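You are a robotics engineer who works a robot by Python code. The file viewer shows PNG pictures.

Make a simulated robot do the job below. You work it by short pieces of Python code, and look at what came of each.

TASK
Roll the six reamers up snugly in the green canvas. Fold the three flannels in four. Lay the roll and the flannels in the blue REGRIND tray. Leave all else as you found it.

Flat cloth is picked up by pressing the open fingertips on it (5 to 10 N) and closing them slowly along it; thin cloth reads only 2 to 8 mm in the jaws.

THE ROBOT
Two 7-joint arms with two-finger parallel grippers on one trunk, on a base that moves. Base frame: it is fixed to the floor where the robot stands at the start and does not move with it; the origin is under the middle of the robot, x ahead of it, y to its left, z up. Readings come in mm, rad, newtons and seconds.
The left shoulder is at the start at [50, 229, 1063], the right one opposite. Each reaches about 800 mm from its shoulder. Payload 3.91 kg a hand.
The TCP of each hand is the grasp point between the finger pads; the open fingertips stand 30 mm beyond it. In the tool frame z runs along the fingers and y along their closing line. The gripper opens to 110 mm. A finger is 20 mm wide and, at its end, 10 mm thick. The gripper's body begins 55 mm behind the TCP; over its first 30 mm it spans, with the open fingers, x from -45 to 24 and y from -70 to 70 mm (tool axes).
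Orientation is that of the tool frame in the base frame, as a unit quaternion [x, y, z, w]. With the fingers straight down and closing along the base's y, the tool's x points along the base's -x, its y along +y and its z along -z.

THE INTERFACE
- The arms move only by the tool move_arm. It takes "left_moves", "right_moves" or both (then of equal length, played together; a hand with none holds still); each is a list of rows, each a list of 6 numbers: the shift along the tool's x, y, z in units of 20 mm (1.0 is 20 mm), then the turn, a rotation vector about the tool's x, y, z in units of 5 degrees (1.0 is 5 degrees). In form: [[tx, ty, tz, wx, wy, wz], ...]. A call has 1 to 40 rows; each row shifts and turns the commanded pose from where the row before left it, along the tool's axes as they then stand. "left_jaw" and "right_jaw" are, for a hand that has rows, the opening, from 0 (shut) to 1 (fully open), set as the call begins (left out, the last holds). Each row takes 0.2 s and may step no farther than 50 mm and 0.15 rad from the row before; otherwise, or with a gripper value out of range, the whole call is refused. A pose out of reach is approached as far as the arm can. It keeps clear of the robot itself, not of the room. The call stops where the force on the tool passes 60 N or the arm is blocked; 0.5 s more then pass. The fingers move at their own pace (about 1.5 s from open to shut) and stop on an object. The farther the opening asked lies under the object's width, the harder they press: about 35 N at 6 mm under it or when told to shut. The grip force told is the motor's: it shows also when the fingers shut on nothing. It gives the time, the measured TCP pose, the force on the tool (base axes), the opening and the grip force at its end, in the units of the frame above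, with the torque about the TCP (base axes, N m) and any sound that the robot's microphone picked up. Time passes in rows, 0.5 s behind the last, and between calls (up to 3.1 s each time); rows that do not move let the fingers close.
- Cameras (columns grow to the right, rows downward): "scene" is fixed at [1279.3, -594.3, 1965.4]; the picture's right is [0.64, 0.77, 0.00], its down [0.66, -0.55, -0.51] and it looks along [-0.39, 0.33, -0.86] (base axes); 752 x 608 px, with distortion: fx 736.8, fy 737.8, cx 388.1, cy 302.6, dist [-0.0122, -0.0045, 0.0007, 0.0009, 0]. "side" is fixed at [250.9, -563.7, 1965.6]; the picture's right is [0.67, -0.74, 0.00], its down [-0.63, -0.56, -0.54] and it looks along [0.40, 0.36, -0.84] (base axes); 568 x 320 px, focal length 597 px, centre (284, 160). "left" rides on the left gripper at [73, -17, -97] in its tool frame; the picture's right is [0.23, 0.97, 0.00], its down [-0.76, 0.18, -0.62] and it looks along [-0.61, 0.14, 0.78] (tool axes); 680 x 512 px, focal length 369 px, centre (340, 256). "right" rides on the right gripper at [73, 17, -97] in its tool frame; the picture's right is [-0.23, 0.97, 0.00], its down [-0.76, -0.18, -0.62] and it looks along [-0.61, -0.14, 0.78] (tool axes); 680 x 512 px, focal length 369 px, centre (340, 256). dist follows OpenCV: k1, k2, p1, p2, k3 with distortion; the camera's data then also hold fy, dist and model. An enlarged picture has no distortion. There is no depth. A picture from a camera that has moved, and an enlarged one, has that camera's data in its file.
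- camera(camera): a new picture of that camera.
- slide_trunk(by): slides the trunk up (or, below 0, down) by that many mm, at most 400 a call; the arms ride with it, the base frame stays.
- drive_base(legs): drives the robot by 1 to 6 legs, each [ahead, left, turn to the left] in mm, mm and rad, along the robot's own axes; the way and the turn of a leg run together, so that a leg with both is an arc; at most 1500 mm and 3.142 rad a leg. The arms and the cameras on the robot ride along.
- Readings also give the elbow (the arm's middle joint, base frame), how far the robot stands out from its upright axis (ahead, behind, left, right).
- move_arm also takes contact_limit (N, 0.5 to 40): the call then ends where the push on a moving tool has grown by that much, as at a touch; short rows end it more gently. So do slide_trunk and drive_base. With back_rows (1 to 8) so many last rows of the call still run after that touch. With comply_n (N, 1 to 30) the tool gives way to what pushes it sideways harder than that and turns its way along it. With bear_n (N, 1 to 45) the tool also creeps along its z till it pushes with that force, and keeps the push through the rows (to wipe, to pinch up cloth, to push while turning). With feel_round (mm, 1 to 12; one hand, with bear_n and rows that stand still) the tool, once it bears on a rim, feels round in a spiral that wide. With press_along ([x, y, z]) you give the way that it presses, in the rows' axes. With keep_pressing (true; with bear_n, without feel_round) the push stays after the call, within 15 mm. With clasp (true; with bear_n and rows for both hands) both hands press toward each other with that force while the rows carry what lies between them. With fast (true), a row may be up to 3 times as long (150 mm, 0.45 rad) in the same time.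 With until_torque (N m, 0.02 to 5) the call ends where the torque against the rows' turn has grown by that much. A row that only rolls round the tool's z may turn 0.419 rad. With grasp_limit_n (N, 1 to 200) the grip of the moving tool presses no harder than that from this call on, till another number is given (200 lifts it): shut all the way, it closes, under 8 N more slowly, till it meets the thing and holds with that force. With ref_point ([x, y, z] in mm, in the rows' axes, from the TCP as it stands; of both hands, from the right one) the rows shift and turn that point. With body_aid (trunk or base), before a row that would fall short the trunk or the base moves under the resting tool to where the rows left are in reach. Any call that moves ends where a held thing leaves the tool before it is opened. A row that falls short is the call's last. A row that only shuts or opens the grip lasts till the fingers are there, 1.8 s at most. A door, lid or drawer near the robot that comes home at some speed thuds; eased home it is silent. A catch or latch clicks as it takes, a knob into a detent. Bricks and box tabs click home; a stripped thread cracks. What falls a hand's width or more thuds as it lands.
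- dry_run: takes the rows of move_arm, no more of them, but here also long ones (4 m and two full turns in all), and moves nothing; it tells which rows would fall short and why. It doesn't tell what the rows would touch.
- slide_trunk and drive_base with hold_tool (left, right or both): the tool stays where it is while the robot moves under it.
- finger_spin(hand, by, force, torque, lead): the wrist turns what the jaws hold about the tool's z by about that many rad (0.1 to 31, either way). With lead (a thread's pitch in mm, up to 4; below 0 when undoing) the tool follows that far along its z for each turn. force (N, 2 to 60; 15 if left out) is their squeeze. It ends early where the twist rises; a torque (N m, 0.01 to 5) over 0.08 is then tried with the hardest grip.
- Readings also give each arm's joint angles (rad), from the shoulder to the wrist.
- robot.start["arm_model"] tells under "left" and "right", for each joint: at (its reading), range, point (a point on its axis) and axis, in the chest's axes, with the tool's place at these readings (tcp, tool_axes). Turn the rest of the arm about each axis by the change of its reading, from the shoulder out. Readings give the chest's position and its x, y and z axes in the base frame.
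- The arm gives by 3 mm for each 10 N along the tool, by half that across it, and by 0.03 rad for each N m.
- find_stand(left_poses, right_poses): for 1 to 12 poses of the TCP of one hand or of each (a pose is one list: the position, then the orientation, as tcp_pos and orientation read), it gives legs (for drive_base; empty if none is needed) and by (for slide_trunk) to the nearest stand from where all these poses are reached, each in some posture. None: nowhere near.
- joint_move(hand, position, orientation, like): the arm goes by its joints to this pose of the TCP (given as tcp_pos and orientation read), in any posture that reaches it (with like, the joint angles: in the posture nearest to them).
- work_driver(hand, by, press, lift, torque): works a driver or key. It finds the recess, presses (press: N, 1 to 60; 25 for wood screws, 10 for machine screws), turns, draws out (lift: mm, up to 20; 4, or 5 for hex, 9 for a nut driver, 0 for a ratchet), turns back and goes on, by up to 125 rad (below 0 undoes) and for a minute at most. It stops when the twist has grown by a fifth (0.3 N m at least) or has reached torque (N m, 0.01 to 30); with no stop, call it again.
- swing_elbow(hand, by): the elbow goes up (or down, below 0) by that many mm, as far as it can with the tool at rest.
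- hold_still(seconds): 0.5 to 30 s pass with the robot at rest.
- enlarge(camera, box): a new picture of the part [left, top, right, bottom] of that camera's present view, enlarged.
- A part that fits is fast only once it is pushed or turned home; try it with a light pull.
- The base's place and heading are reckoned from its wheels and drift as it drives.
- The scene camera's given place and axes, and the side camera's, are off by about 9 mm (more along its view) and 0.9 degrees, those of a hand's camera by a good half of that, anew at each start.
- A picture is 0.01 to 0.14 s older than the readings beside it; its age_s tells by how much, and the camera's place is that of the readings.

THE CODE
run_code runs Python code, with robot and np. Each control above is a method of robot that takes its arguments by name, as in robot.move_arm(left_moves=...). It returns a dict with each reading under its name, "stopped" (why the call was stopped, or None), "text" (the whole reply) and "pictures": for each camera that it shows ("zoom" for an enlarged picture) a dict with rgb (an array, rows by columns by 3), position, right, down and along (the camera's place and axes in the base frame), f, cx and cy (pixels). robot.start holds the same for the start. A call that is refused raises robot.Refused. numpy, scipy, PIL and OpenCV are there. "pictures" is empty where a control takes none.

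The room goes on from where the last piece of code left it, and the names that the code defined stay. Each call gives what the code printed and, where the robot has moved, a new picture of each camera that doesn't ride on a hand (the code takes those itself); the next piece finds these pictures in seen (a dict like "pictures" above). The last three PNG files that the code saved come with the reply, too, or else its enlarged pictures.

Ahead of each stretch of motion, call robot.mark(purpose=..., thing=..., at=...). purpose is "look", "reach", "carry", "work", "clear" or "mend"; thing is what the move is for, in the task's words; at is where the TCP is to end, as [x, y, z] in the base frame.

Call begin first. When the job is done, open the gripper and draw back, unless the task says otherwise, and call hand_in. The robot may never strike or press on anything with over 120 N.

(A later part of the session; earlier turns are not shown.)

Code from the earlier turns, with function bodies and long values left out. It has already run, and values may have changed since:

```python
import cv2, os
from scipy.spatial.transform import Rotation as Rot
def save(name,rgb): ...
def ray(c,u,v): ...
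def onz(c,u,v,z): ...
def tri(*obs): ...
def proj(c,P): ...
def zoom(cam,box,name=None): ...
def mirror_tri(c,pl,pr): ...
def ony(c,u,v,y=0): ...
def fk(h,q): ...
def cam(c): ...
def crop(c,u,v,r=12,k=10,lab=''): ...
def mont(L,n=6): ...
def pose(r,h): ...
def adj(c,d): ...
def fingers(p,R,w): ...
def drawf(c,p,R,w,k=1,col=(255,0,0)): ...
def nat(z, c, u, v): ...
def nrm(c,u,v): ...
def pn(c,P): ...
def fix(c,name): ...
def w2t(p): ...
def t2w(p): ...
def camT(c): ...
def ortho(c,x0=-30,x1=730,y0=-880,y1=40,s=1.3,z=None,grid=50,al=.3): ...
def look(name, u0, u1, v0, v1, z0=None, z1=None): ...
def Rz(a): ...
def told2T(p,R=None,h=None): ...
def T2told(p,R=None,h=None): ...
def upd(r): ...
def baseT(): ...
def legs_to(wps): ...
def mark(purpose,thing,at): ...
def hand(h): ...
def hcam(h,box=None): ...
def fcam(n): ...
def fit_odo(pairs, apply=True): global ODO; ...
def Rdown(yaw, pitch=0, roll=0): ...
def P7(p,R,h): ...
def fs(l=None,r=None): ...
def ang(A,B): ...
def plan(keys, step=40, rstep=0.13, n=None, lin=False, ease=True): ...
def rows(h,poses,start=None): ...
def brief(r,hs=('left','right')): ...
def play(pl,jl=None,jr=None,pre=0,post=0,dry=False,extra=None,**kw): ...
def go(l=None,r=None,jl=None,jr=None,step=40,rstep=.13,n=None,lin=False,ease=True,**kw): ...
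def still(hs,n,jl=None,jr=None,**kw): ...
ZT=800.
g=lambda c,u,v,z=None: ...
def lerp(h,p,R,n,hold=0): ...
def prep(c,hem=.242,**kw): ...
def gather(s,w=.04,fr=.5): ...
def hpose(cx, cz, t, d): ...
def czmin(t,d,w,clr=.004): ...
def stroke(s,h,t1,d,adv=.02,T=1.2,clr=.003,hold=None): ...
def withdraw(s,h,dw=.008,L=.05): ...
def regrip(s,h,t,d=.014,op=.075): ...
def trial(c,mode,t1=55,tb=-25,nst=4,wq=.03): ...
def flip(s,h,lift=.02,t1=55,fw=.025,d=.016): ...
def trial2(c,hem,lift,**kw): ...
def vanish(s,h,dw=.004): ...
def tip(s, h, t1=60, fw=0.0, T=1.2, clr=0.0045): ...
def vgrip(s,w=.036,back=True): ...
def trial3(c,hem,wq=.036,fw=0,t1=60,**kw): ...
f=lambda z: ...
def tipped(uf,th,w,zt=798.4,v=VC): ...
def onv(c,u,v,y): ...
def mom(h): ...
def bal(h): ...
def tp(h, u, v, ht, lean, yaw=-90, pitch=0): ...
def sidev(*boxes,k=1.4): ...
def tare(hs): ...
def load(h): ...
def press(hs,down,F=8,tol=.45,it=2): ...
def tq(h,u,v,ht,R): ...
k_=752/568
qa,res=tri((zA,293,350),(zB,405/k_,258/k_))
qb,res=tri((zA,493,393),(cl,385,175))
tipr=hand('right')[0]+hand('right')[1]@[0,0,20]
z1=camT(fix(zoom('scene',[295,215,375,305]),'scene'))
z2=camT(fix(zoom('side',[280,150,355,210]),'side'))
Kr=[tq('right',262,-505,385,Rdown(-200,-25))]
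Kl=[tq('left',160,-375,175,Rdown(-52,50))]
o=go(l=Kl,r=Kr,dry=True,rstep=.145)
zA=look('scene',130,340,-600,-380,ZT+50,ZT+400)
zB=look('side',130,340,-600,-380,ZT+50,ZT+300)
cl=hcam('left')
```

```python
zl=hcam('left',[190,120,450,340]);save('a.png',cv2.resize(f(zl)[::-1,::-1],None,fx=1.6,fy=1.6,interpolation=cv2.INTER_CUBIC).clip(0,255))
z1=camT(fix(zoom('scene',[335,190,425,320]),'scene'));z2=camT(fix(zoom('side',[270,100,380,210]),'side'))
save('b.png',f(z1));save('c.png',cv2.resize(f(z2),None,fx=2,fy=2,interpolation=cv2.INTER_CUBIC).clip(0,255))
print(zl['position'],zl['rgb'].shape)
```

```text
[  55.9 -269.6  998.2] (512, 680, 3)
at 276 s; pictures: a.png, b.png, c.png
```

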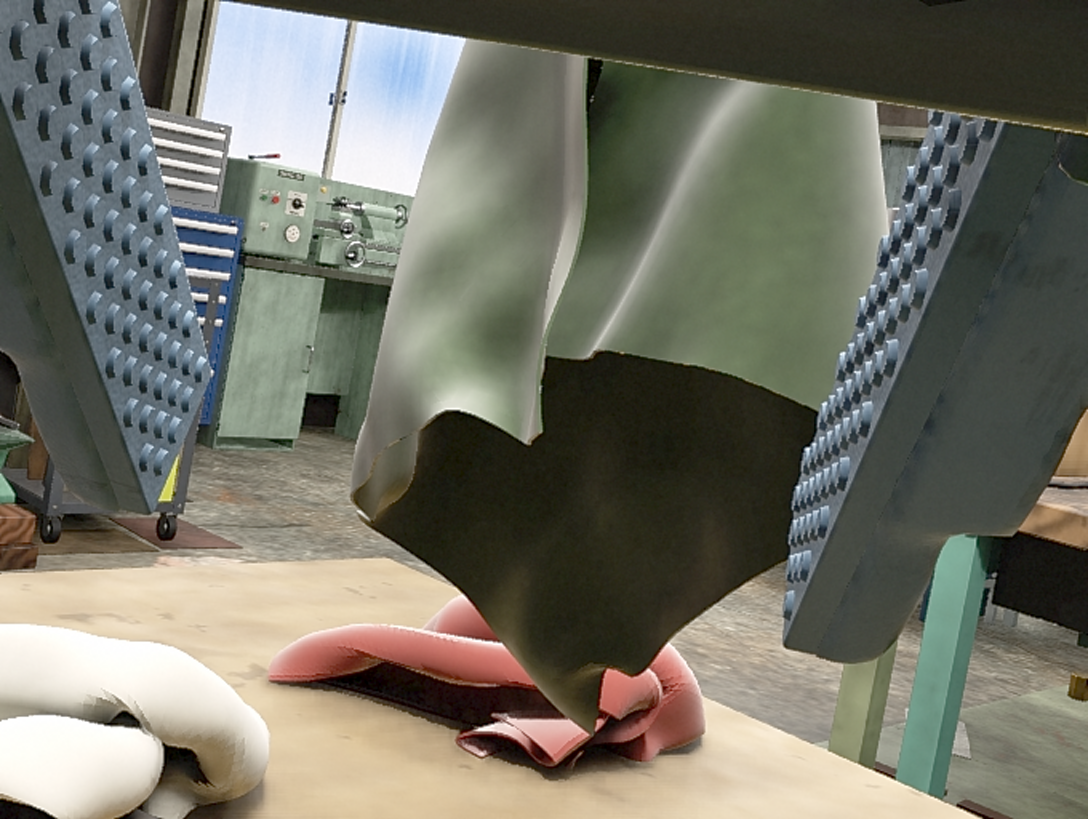

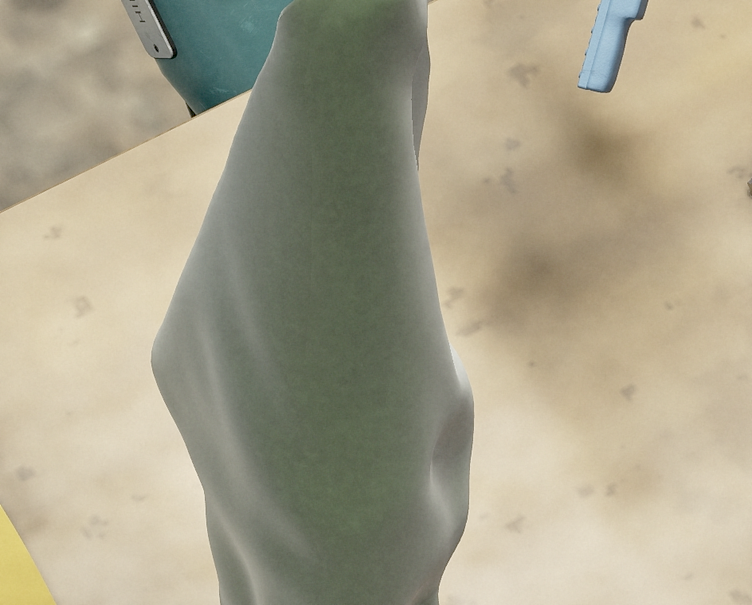

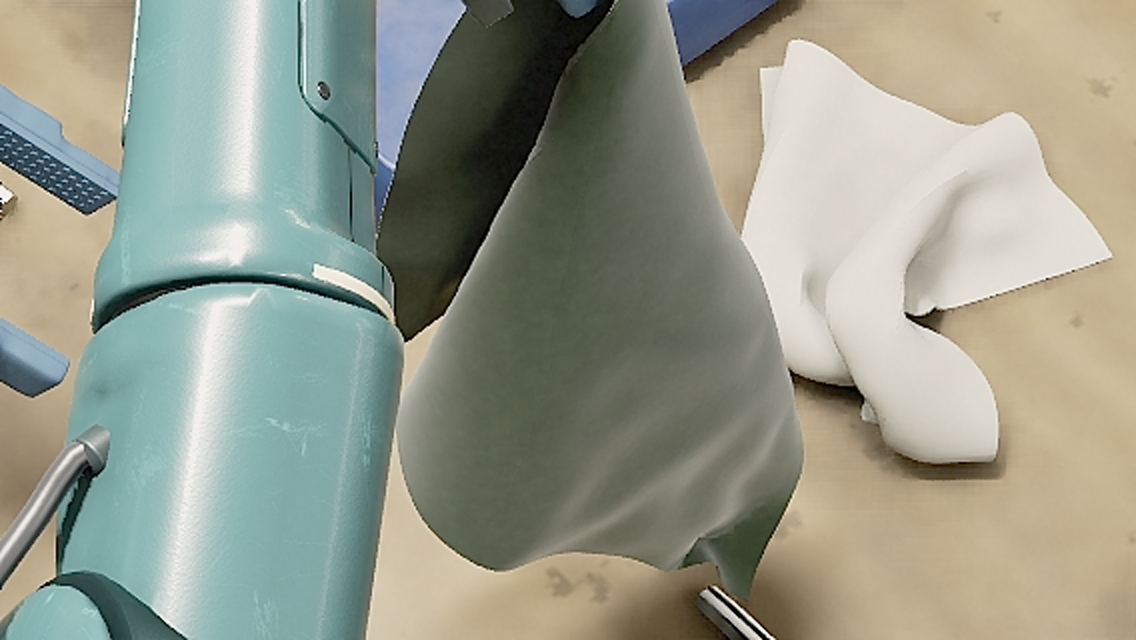

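```python
def unflip(x,y,k=1.6): return 680-x/k,512-y/k
o_,d_=ray(zl,*unflip(530,443))
tipr=hand('right')[0]+hand('right')[1]@[0,0,20]
for t in range(200,340,15):
    q=o_+d_/np.linalg.norm(d_)*t;print(t,q,round(np.linalg.norm(q-tipr)),(proj(z2,q[None])*2).round(),proj(z1,q[None]).round())
qb,res=tri((zl,*unflip(593,730)),(z2,748/2,600/2));print(qb,res,np.linalg.norm(qb-tipr))
# the free edge above the corner: left camera against side camera
for py in (60,150,250,330):
    px={60:585,150:586,250:577,330:548}[py]
    o2,d2=ray(zl,*unflip(px,py));d2=d2/np.linalg.norm(d2)
    print(py,[(t,(proj(z2,(o2+d2*t)[None])*2).round().tolist()[0]) for t in(230,250,270,290)])
```

```text
200 [ 189.9 -416.1  974.3] 248 [[225. 313.]] [[448. 167.]]
215 [ 199.9 -427.1  972.5] 243 [[268. 321.]] [[437. 201.]]
230 [ 210.  -438.1  970.7] 239 [[311. 328.]] [[426. 237.]]
245 [ 220.  -449.1  968.9] 237 [[354. 336.]] [[415. 272.]]
260 [ 230.1 -460.1  967.1] 235 [[397. 343.]] [[404. 308.]]
275 [ 240.1 -471.1  965.3] 234 [[440. 351.]] [[393. 344.]]
290 [ 250.2 -482.1  963.5] 234 [[483. 358.]] [[382. 381.]]
305 [ 260.2 -493.1  961.7] 234 [[526. 365.]] [[371. 417.]]
320 [ 270.3 -504.   959.9] 236 [[569. 373.]] [[359. 455.]]
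335 [ 280.3 -515.   958.1] 239 [[611. 380.]] [[348. 492.]]
[ 295.2 -579.5  873.5] [0.6, 0.6] 333.2299507303194
60 [(230, [307.0, 217.0]), (250, [367.0, 217.0]), (270, [427.0, 218.0]), (290, [487.0, 218.0])]
150 [(230, [312.0, 249.0]), (250, [371.0, 252.0]), (270, [431.0, 255.0]), (290, [491.0, 259.0])]
250 [(230, [314.0, 280.0]), (250, [373.0, 286.0]), (270, [433.0, 292.0]), (290, [492.0, 299.0])]
330 [(230, [315.0, 297.0]), (250, [374.0, 305.0]), (270, [432.0, 312.0]), (290, [491.0, 320.0])]
at 276 s; pictures: none, as the robot has not moved
```

```python
q=o_+d_/np.linalg.norm(d_)*255
p,R=hand('left');tipc=q+12*R[:,2]-8*R[:,0]+[0,0,2]+5*R[:,1];pg=tipc-30*R[:,2];print(tipc,R[:,1])
K=[(pg-[20,-26,-4],R),(pg,R)]
o=go(l=K,step=[30,15],dry=True)
if 'every row' in o['text']:
    mark('mend','green canvas',pg)
    go(l=K,step=[30,15],jl=56)
cl=hcam('left');save('a.png',f(cl)[::-1,::-1])
z1=look('scene',170,300,-520,-400,ZT+130,ZT+220);z2=look('side',170,300,-520,-400,ZT+130,ZT+220)
save('b.png',np.vstack([f(z1),cv2.resize(f(z2),(752,424))]))
```

```text
[ 239.5 -464.7  968.1] [0.8 0.6 0. ]
6 rows: every row is in reach
left [ 225.7 -446.1  987.4] z [0.47, -0.61, -0.64] F [ 0.3 -0.2  0.3] w 56.4 g 0.1
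t 277.7 ["left joints allow a turn about the tool's z of: [6.283, -3.142]", 'stops so far: 1']
at 278 s; pictures: scene, side, a.png, b.png
```

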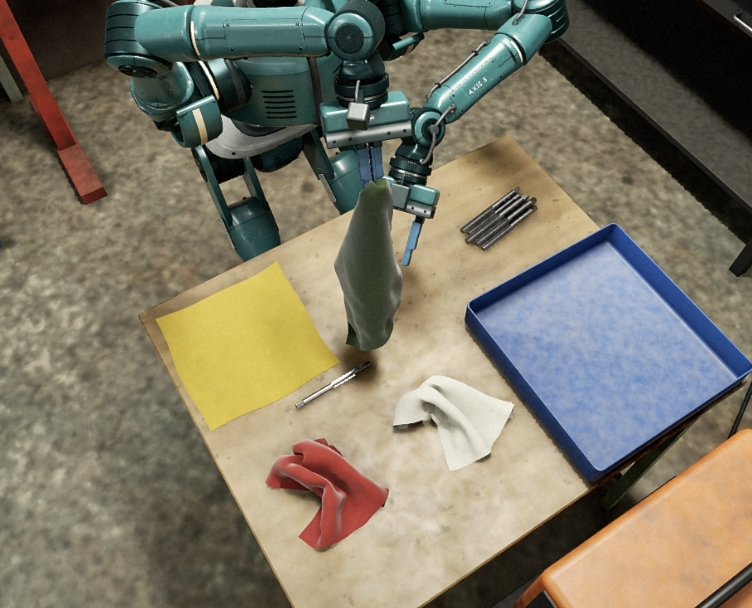

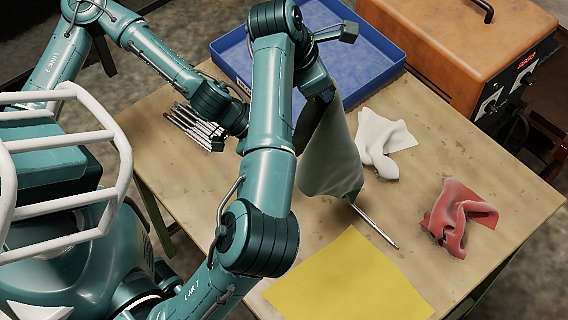

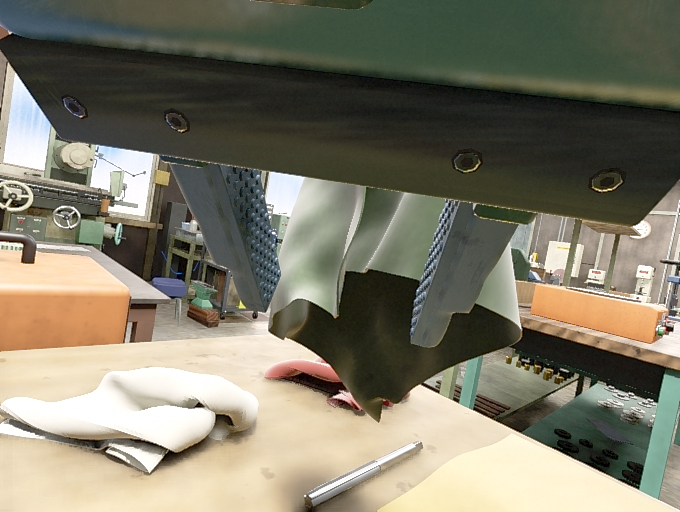

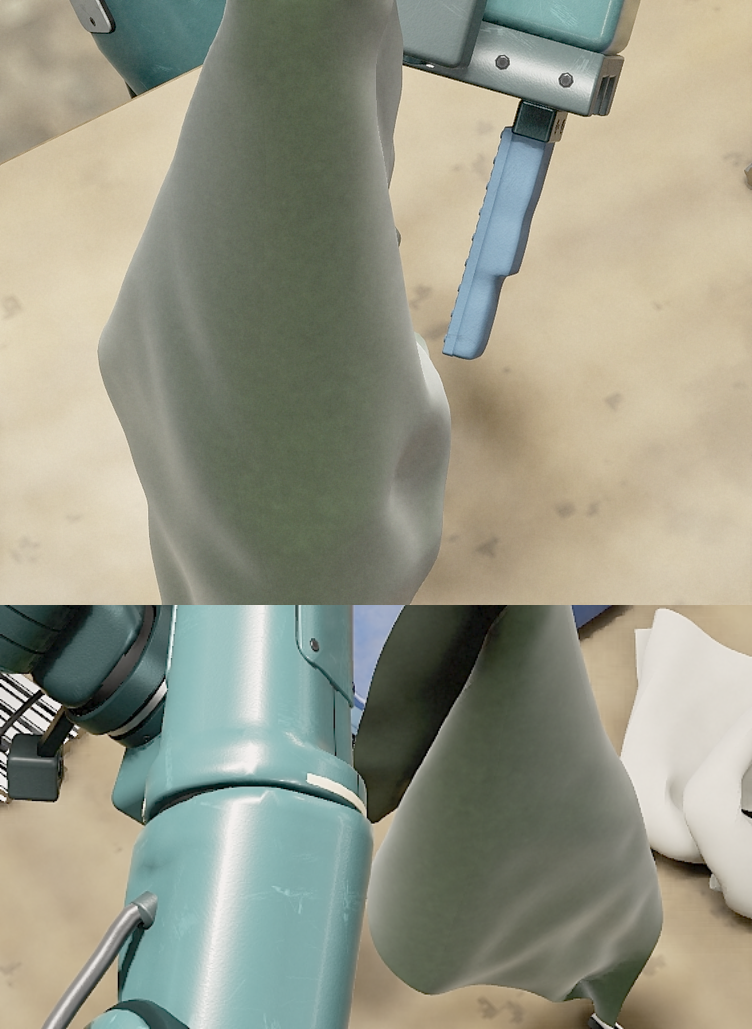

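```python
q2,res=tri((zl,*unflip(530,443)),(cl,680-338,512-317));p,R=hand('left');print(q2,res,R.T@(q2-p))
d=R.T@(q2-p)
adv=np.clip(d[2]-16,0,12);side=np.clip(d[0]-5,-6,6)
pg=p+adv*R[:,2]+side*R[:,0];print(adv,side)
play({'left':lerp('left',pg,R,2,hold=2)},jl=0)
cl=hcam('left');save('a.png',f(cl)[::-1,::-1])
```

```text
[ 207.6 -434.   971.7] [1.1, 1.1] [25.3 -6.9 -5.9]
0.0 6.0
left [ 223.5 -442.9  982.7] z [0.47, -0.61, -0.64] F [ 0.5 -0.3  0.1] w 1.8 g 35.0
t 279.1 ["left joints allow a turn about the tool's z of: [6.283, -3.142]", 'stops so far: 1']
at 280 s; pictures: scene, side, a.png
```

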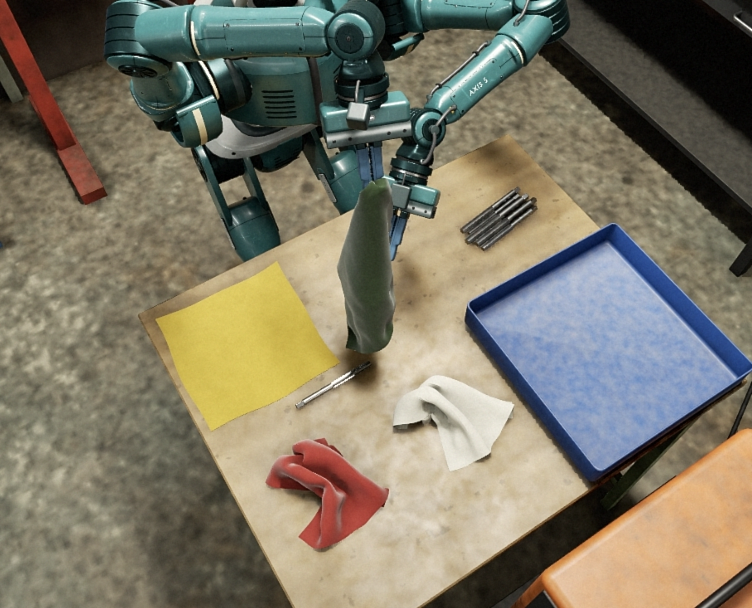

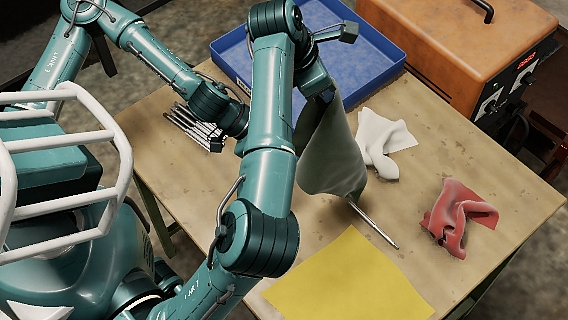

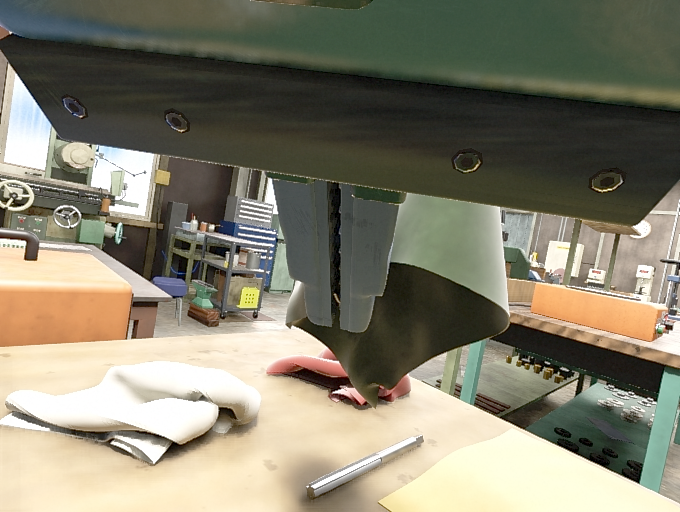

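```python
RLs=Rz(np.radians(0))@Rot.from_euler('y',-14,degrees=True).as_matrix()@Rdown(-55);RRs=Rot.from_euler('y',-14,degrees=True).as_matrix()@Rdown(-130)
print(RLs[:,2],RRs[:,2])
Kl=[tq('left',255,-375,215,Rdown(-53,32)),tq('left',290,-292,320,RLs)]
Kr=[tq('right',275,-535,360,Rdown(-165,-20)),tq('right',290,-532,320,RRs)]
pl=plan({'left':Kl,'right':Kr},step=30)
print([round(np.linalg.norm(a[0]+a[1]@[0,0,20]-b[0]-b[1]@[0,0,20])) for a,b in zip(pl['left'],pl['right'])])
o=play(pl,dry=True)
if 'every row' in o['text']:
    mark('mend','green canvas',Kl[-1][0])
    play(pl)
z1=look('scene',200,340,-580,-250,ZT,ZT+340);z2=look('side',200,340,-580,-250,ZT,ZT+300)
save('b.png',np.vstack([f(z1),cv2.resize(f(z2),(752,424))]))
```

```text
[ 0.2  0.  -1. ] [ 0.2  0.  -1. ]
[232, 230, 228, 227, 226, 224, 223, 223, 224, 229, 235, 240]
12 rows: every row is in reach
left [ 282.5 -291.6 1147.3] z [0.24, -0.0, -0.97] F [ 0.4 -0.2 -0.2] w 1.8 g 35.1
right [ 282.7 -532.1 1152.2] z [0.24, 0.0, -0.97] F [-0.1 -0.   0.4] w 2.1 g 34.9
t 282.8 ["left joints allow a turn about the tool's z of: [2.793, -3.316]", "right joints allow a turn about the tool's z of: [3.316, -2.967]", 'stops so far: 1']
at 283 s; pictures: scene, side, b.png
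```

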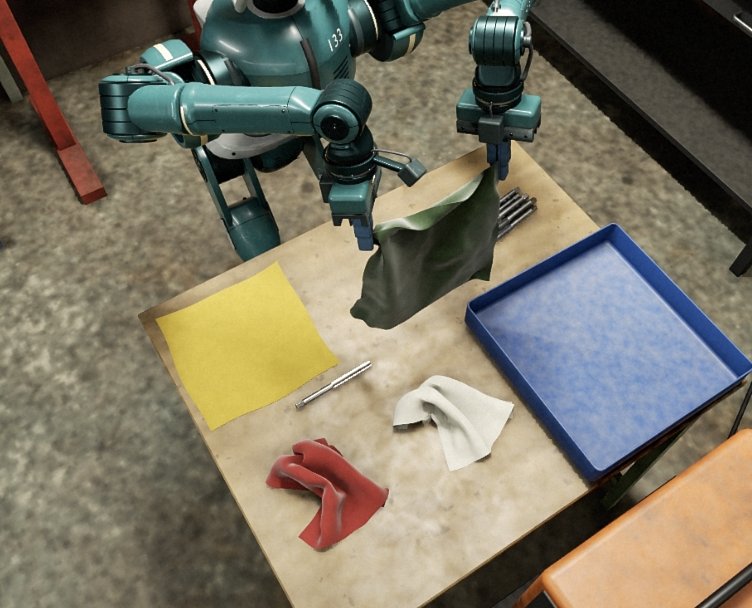

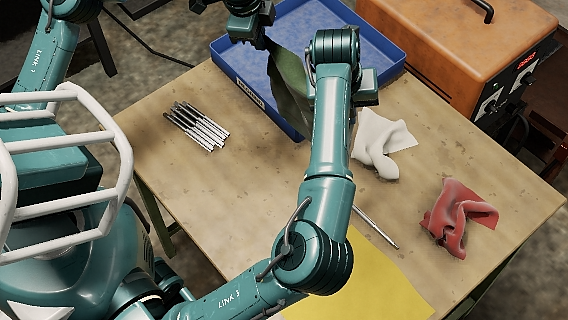

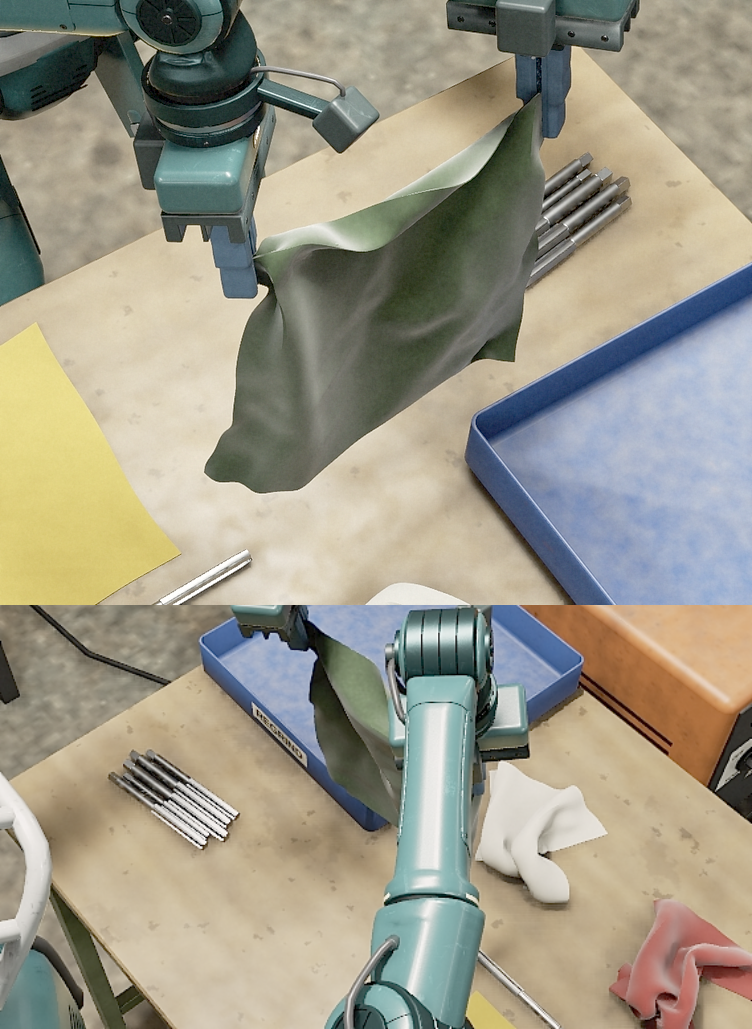

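```python
cl=hcam('left');cr=hcam('right');save('a.png',np.vstack([f(cl),f(cr)]))
z1=camT(fix(zoom('scene',[340,230,510,345]),'scene'));save('b.png',f(z1))
```

```text
at 285 s; pictures: a.png, b.png
```

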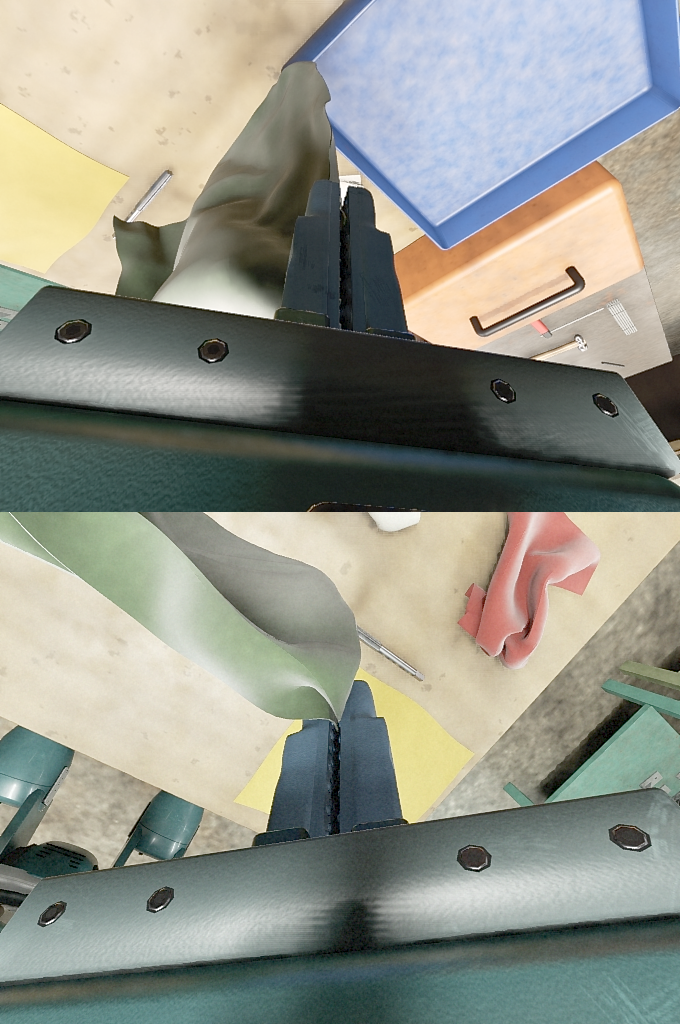

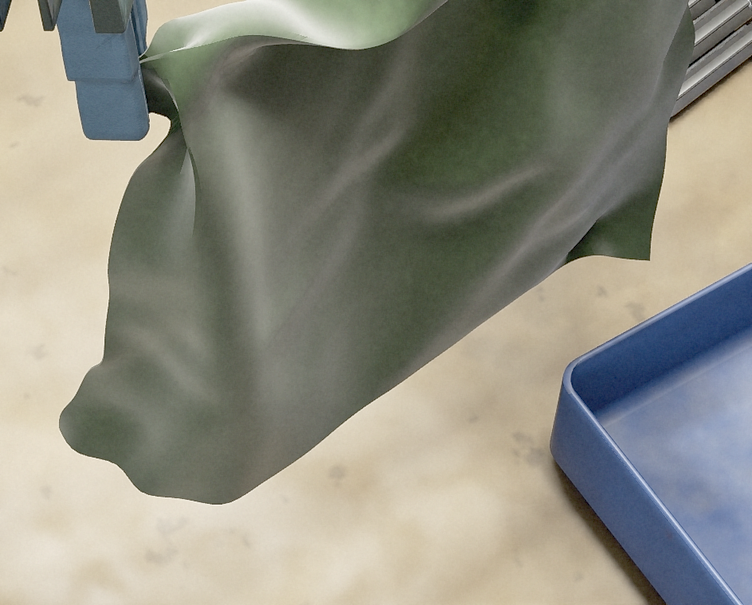

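```python
def Rl(yaw,lean=0): return Rot.from_euler('y',lean,degrees=True).as_matrix()@Rdown(yaw)   # lean + : body forward
VM=-412;W=127
Kl=[tq('left',150,VM+W-3,310,Rl(-70,-5)),tq('left',42,VM+W,285,Rl(-85,0))]
Kr=[tq('right',150,VM-W+3,310,Rl(-112,-5)),tq('right',42,VM-W,285,Rl(-95,0))]
o=go(l=Kl,r=Kr,dry=True,step=36)
if 'every row' in o['text']:
    mark('mend','green canvas',Kl[-1][0])
    go(l=Kl,r=Kr,step=36)
z1=look('scene',-20,120,-580,-250,ZT,ZT+300);z2=look('side',-20,120,-580,-250,ZT,ZT+300)
save('b.png',np.vstack([f(z1),cv2.resize(f(z2),(752,424))]))
```

```text
8 rows: every row is in reach
left [  42.  -286.  1113.8] z [-0.0, 0.01, -1.0] F [0.7 0.2 0.1] w 1.8 g 35.3
right [  41.8 -539.2 1117.6] z [-0.0, -0.01, -1.0] F [ 0.1 -0.2 -0.4] w 2.1 g 34.9
t 287.0 ["left joints allow a turn about the tool's z of: [3.142, -3.491]", "right joints allow a turn about the tool's z of: [3.491, -3.142]", 'stops so far: 1']
at 288 s; pictures: scene, side, b.png
```

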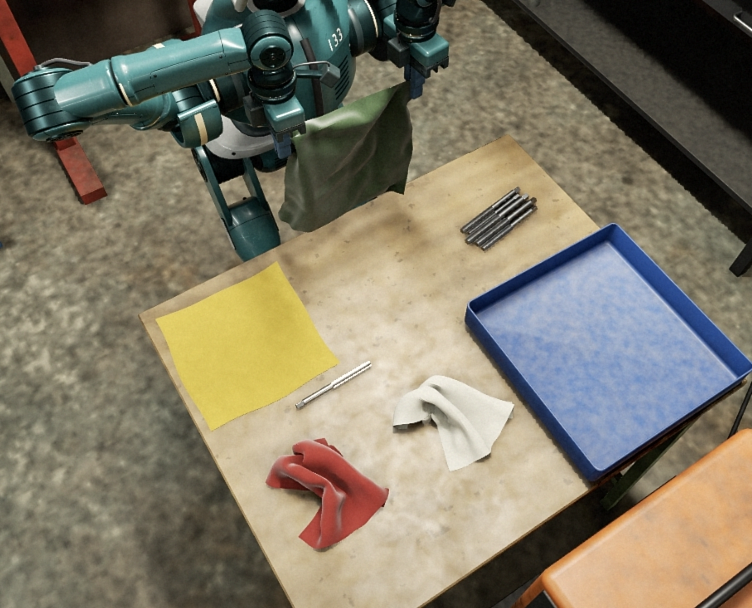

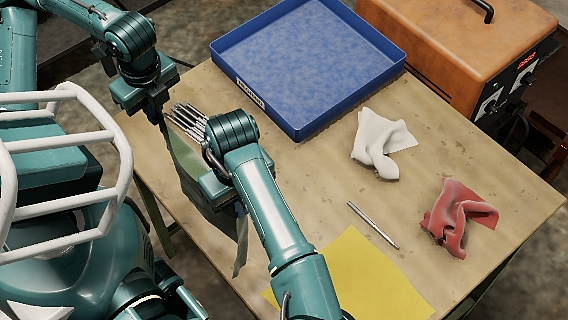

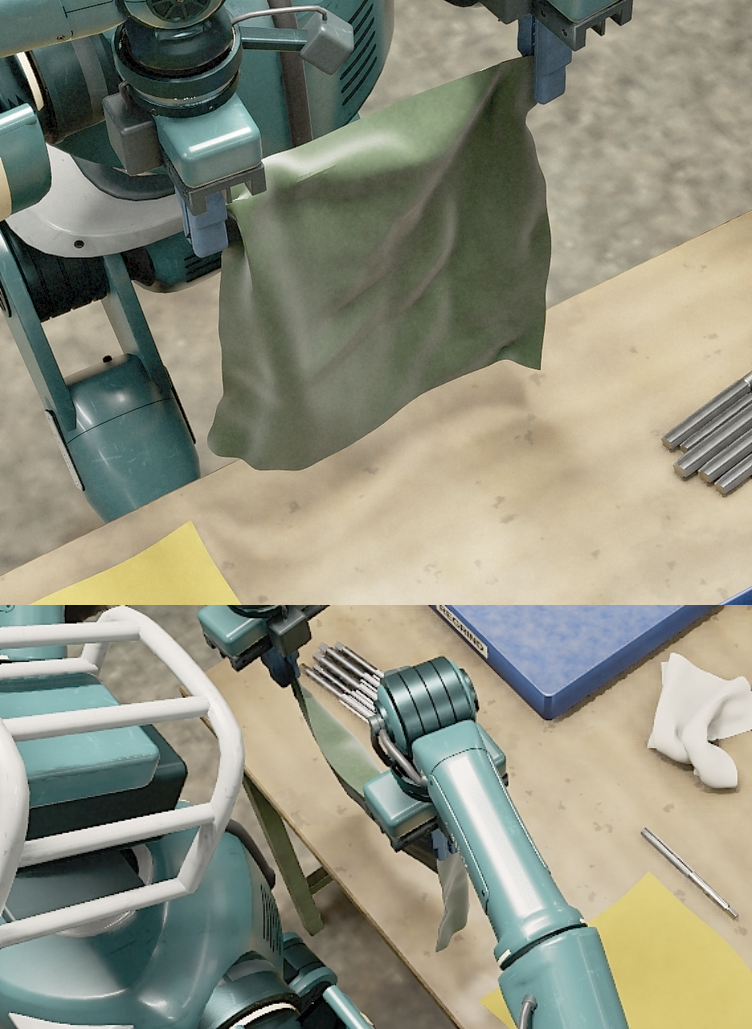

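```python
W=130
path=[(52,240,-86,-94),(135,152,-98,-82),(225,62,-112,-68),(296,8,-122,-58)]
Kl=[tq('left',u,VM+W,h,Rl(a)) for u,h,a,b in path];Kr=[tq('right',u,VM-W,h,Rl(b)) for u,h,a,b in path]
o=go(l=Kl,r=Kr,dry=True,step=30)
if 'every row' in o['text']:
    mark('mend','green canvas',Kl[-1][0])
    go(l=Kl,r=Kr,step=30)
z1=look('scene',0,340,-590,-240);z2=look('side',0,340,-590,-240)
save('b.png',np.hstack([f({'rgb':ortho(z1,-20,350,-600,-230,1.8,ZT+2)}),f({'rgb':ortho(z2,-20,350,-600,-230,1.8,ZT+2)})]))
save('a.png',np.vstack([f(hcam('left')),f(hcam('right'))]))
```

```text
15 rows: every row is in reach
left [ 296.9 -282.1  837.6] z [-0.0, -0.0, -1.0] F [ 0.  -0.1  0.3] w 1.8 g 34.7
right [ 297.3 -541.4  841.2] z [0.0, 0.0, -1.0] F [ 0.  -0.2  0.1] w 2.1 g 34.9
t 294.5 ["left joints allow a turn about the tool's z of: [1.745, -4.363]", "right joints allow a turn about the tool's z of: [4.363, -1.745]", 'stops so far: 1']
at 295 s; pictures: scene, side, b.png, a.png
```

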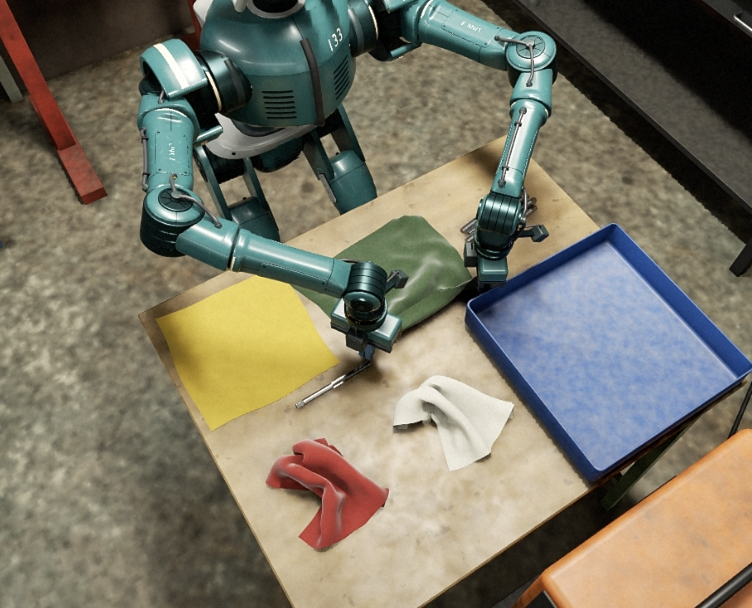

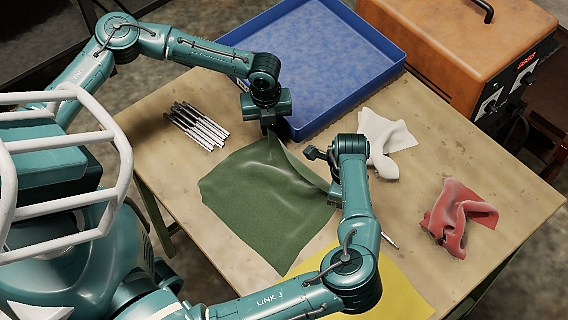

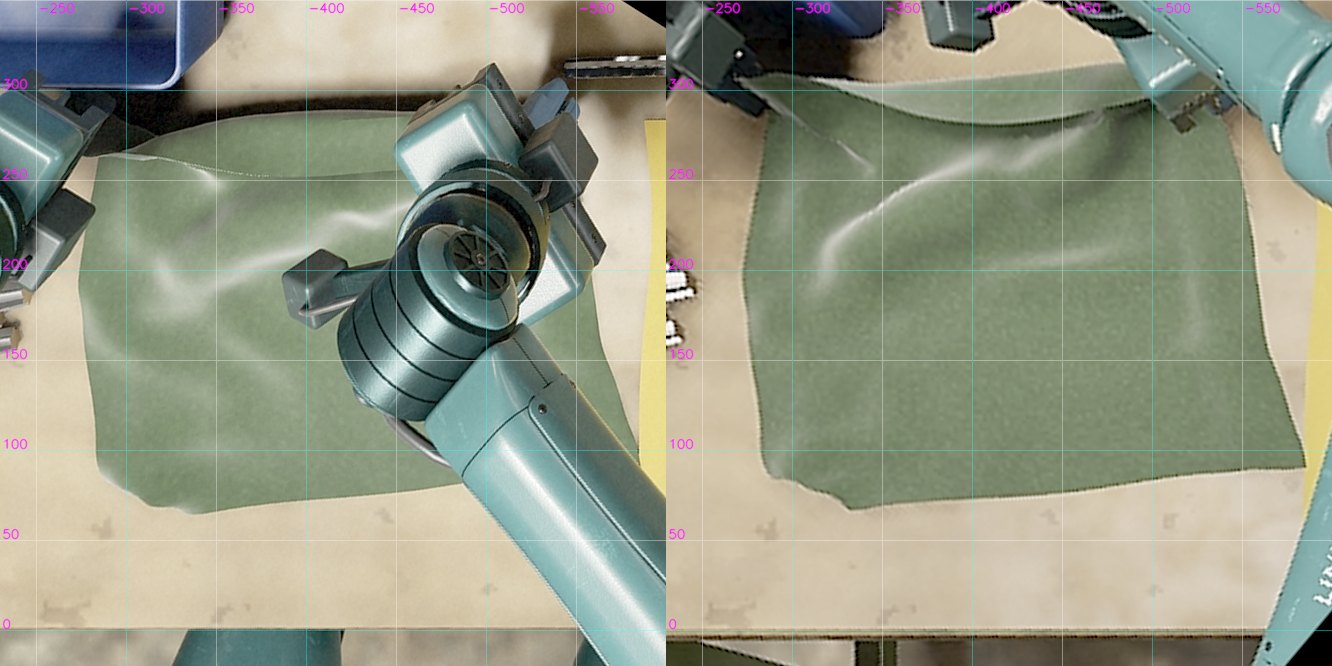

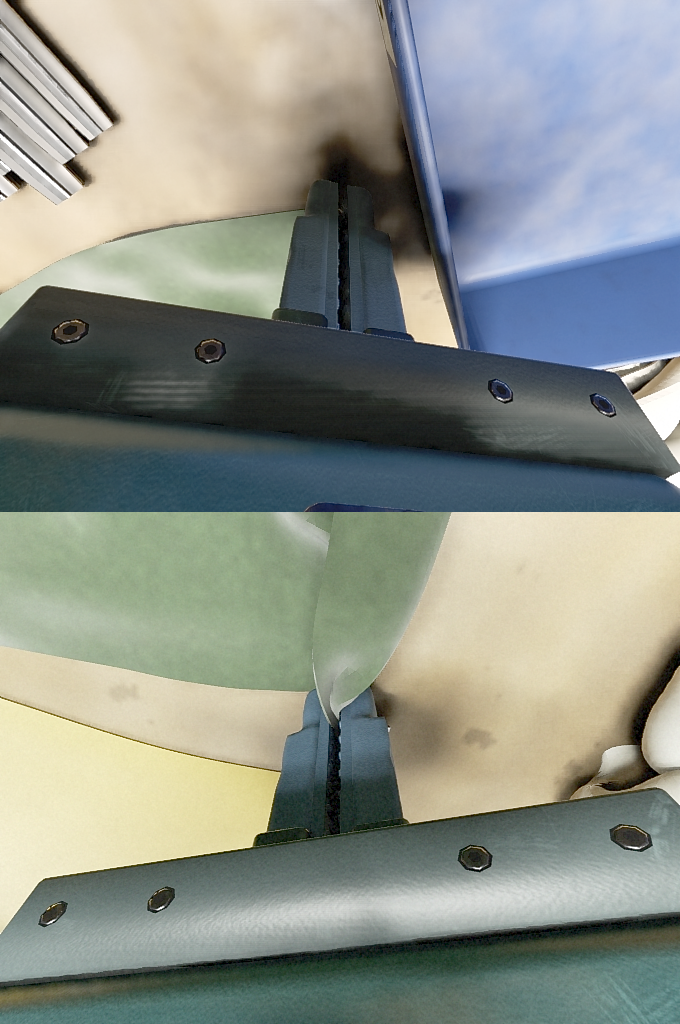

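```python
RL_=Rdown(-95,20);RR_=Rdown(-88,-35)
Kl=[(np.array([300,-272,833.]),RL_)];Kr=[(np.array([292,-558,837.]),RR_)]
o=go(l=Kl,r=Kr,dry=True)
if 'every row' in o['text']:
    mark('mend','green canvas',Kl[-1][0])
    go(l=Kl,r=Kr)
z1=look('scene',0,340,-590,-240);z2=look('side',0,340,-590,-240)
save('b.png',np.hstack([f({'rgb':ortho(z1,-20,350,-600,-230,1.8,ZT+2)}),f({'rgb':ortho(z2,-20,350,-600,-230,1.8,ZT+2)})]))
save('a.png',np.vstack([f(hcam('left')),f(hcam('right'))]))
```

```text
8 rows: every row is in reach
left [ 300.  -274.3  833.1] z [-0.03, -0.34, -0.94] F [ 0.2 -4.9  0.1] w 1.8 g 34.8
right [ 291.8 -556.2  837.6] z [-0.02, 0.57, -0.82] F [-0.   4.8  0.3] w 2.1 g 35.0
t 296.8 ["left joints allow a turn about the tool's z of: [1.92, -4.363]", "right joints allow a turn about the tool's z of: [4.538, -1.92]", 'stops so far: 1']
at 297 s; pictures: scene, side, b.png, a.png
```

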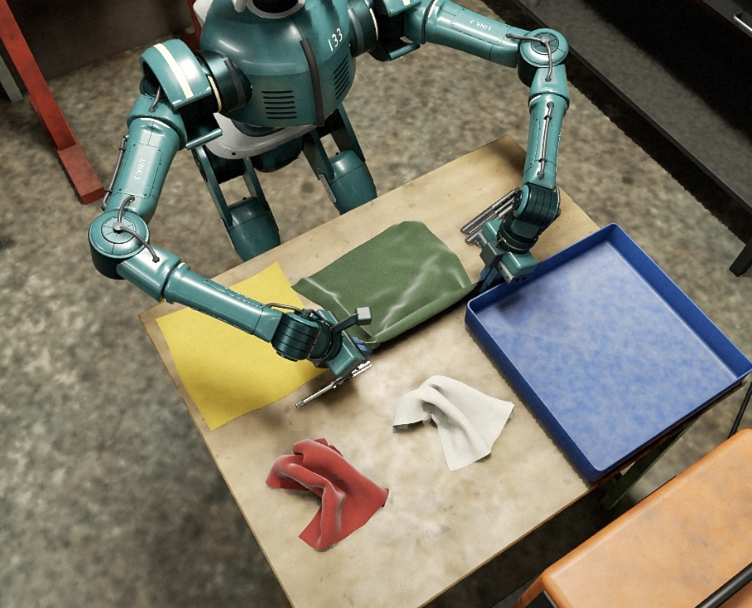

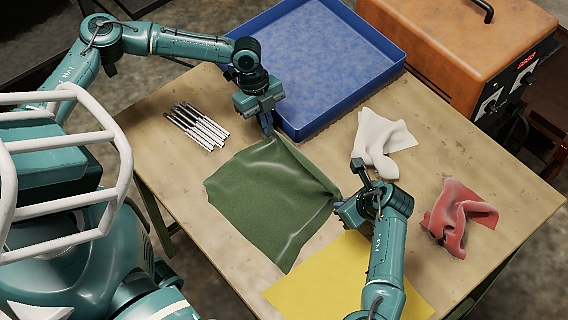

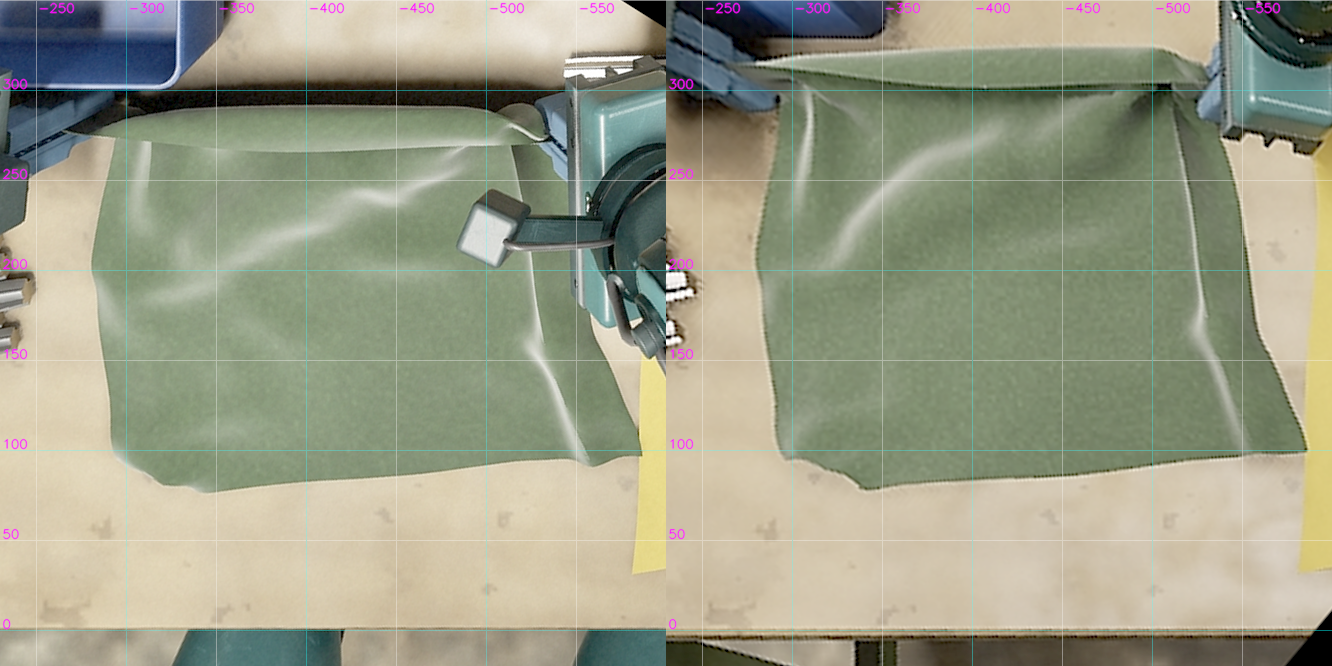

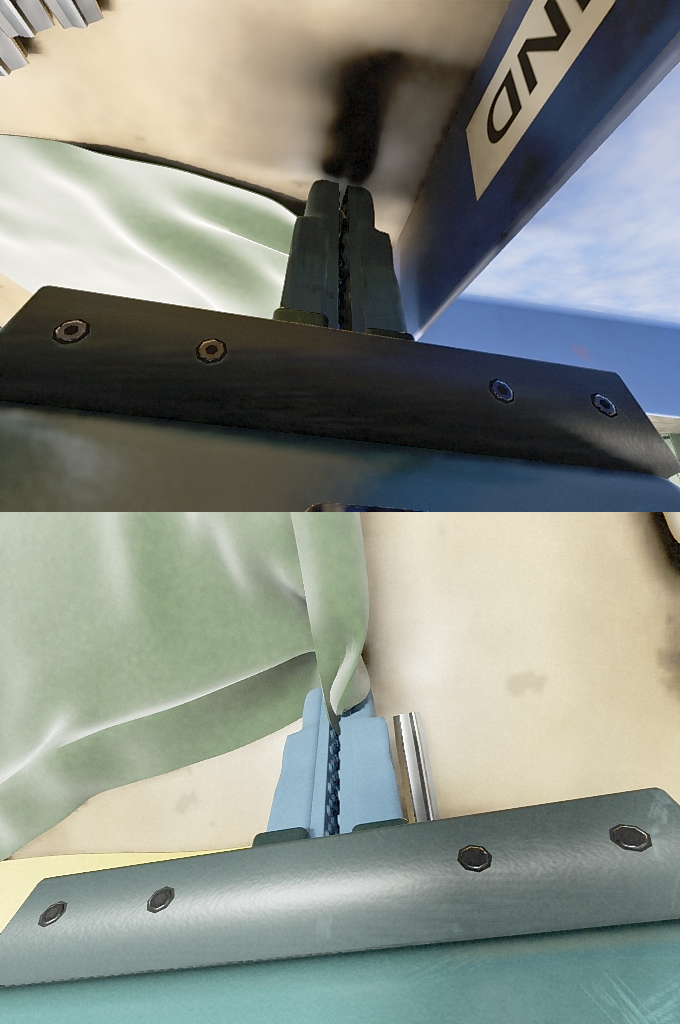

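```python
RL_=Rdown(-92,20);RR_=Rdown(-90,-30)
def pair(u,z,vm=-406,w=140.): return (np.array([u,vm+w,z]),RL_),(np.array([u,vm-w,z+4]),RR_)
up=[pair(255,900,-411),pair(120,1045),pair(20,1105),pair(-12,1095),pair(-12,1058)]
dn=[pair(40,1020),pair(150,925),pair(240,862),pair(296,834)]
K=up+dn
o=go(l=[a for a,b in K],r=[b for a,b in K],dry=True,step=36)
if 'every row' in o['text']:
    mark('mend','green canvas',K[-1][0][0])
    go(l=[a for a,b in up],r=[b for a,b in up],step=[38,42,36,24,20])
z1=look('scene',-60,100,-580,-240,ZT-40,ZT+280);z2=look('side',-60,100,-580,-240,ZT-40,ZT+280)
save('b.png',np.vstack([f(z1),cv2.resize(f(z2),(752,424))]))
```

```text
28 rows: every row is in reach
left [ -11.6 -265.6 1058.3] z [-0.02, -0.34, -0.94] F [ 0.5 -6.7  0.1] w 1.8 g 35.0
right [ -13.9 -546.7 1060.3] z [-0.0, 0.51, -0.86] F [-0.   6.6  0.2] w 2.1 g 35.0
t 300.4 ["left joints allow a turn about the tool's z of: [2.967, -3.491]", "right joints allow a turn about the tool's z of: [3.491, -2.793]", 'stops so far: 1']
at 301 s; pictures: scene, side, b.png
```

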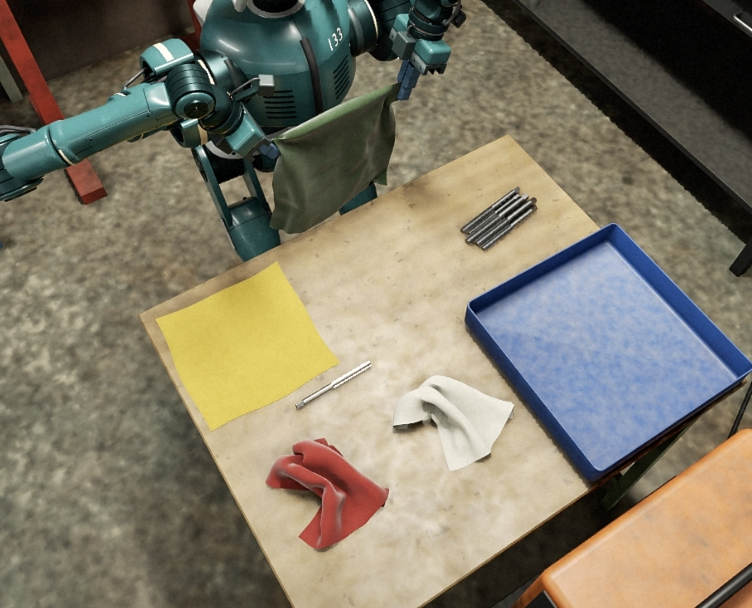

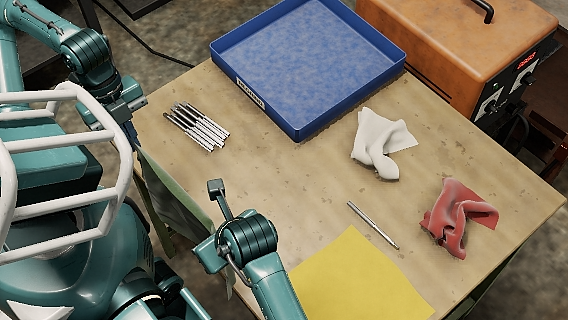

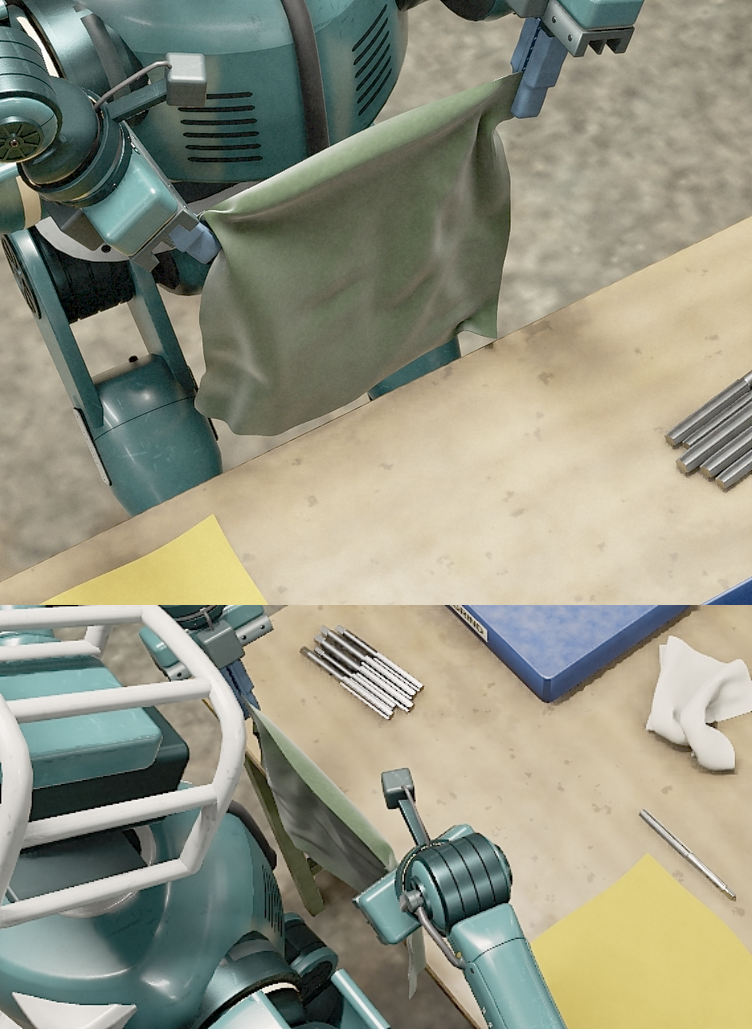

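```python
w_=136.5
K=[pair(-14,1005,w=w_),pair(50,960,w=w_),pair(150,895,w=w_),pair(240,852,w=w_),pair(298,833,w=w_)]
o=go(l=[a for a,b in K],r=[b for a,b in K],dry=True,step=28)
if 'every row' in o['text']:
    mark('mend','green canvas',K[-1][0][0])
    go(l=[a for a,b in K],r=[b for a,b in K],step=28)
z1=look('scene',0,340,-590,-240);z2=look('side',0,340,-590,-240)
save('b.png',np.hstack([f({'rgb':ortho(z1,-20,350,-600,-230,1.8,ZT+2)}),f({'rgb':ortho(z2,-20,350,-600,-230,1.8,ZT+2)})]))
save('a.png',np.vstack([f(hcam('left')),f(hcam('right'))]))
```

```text
17 rows: left hand would fall short: row 3 (row 3: joint 4 at its end (1 is at the shoulder); short by 11.0 mm and 0.0 rad; another posture of the arm reaches the last pose; with body_aid the robot looks for a place from which the rows are in reach)
right hand would fall short: row 2, 3 (row 2: joint 4 at its end (1 is at the shoulder); short by 18.0 mm and 0.0 rad; another posture of the arm reaches the last pose; with body_aid the robot looks for a place from which the rows are in reach)
at 302 s; pictures: scene, side, b.png, a.png
```

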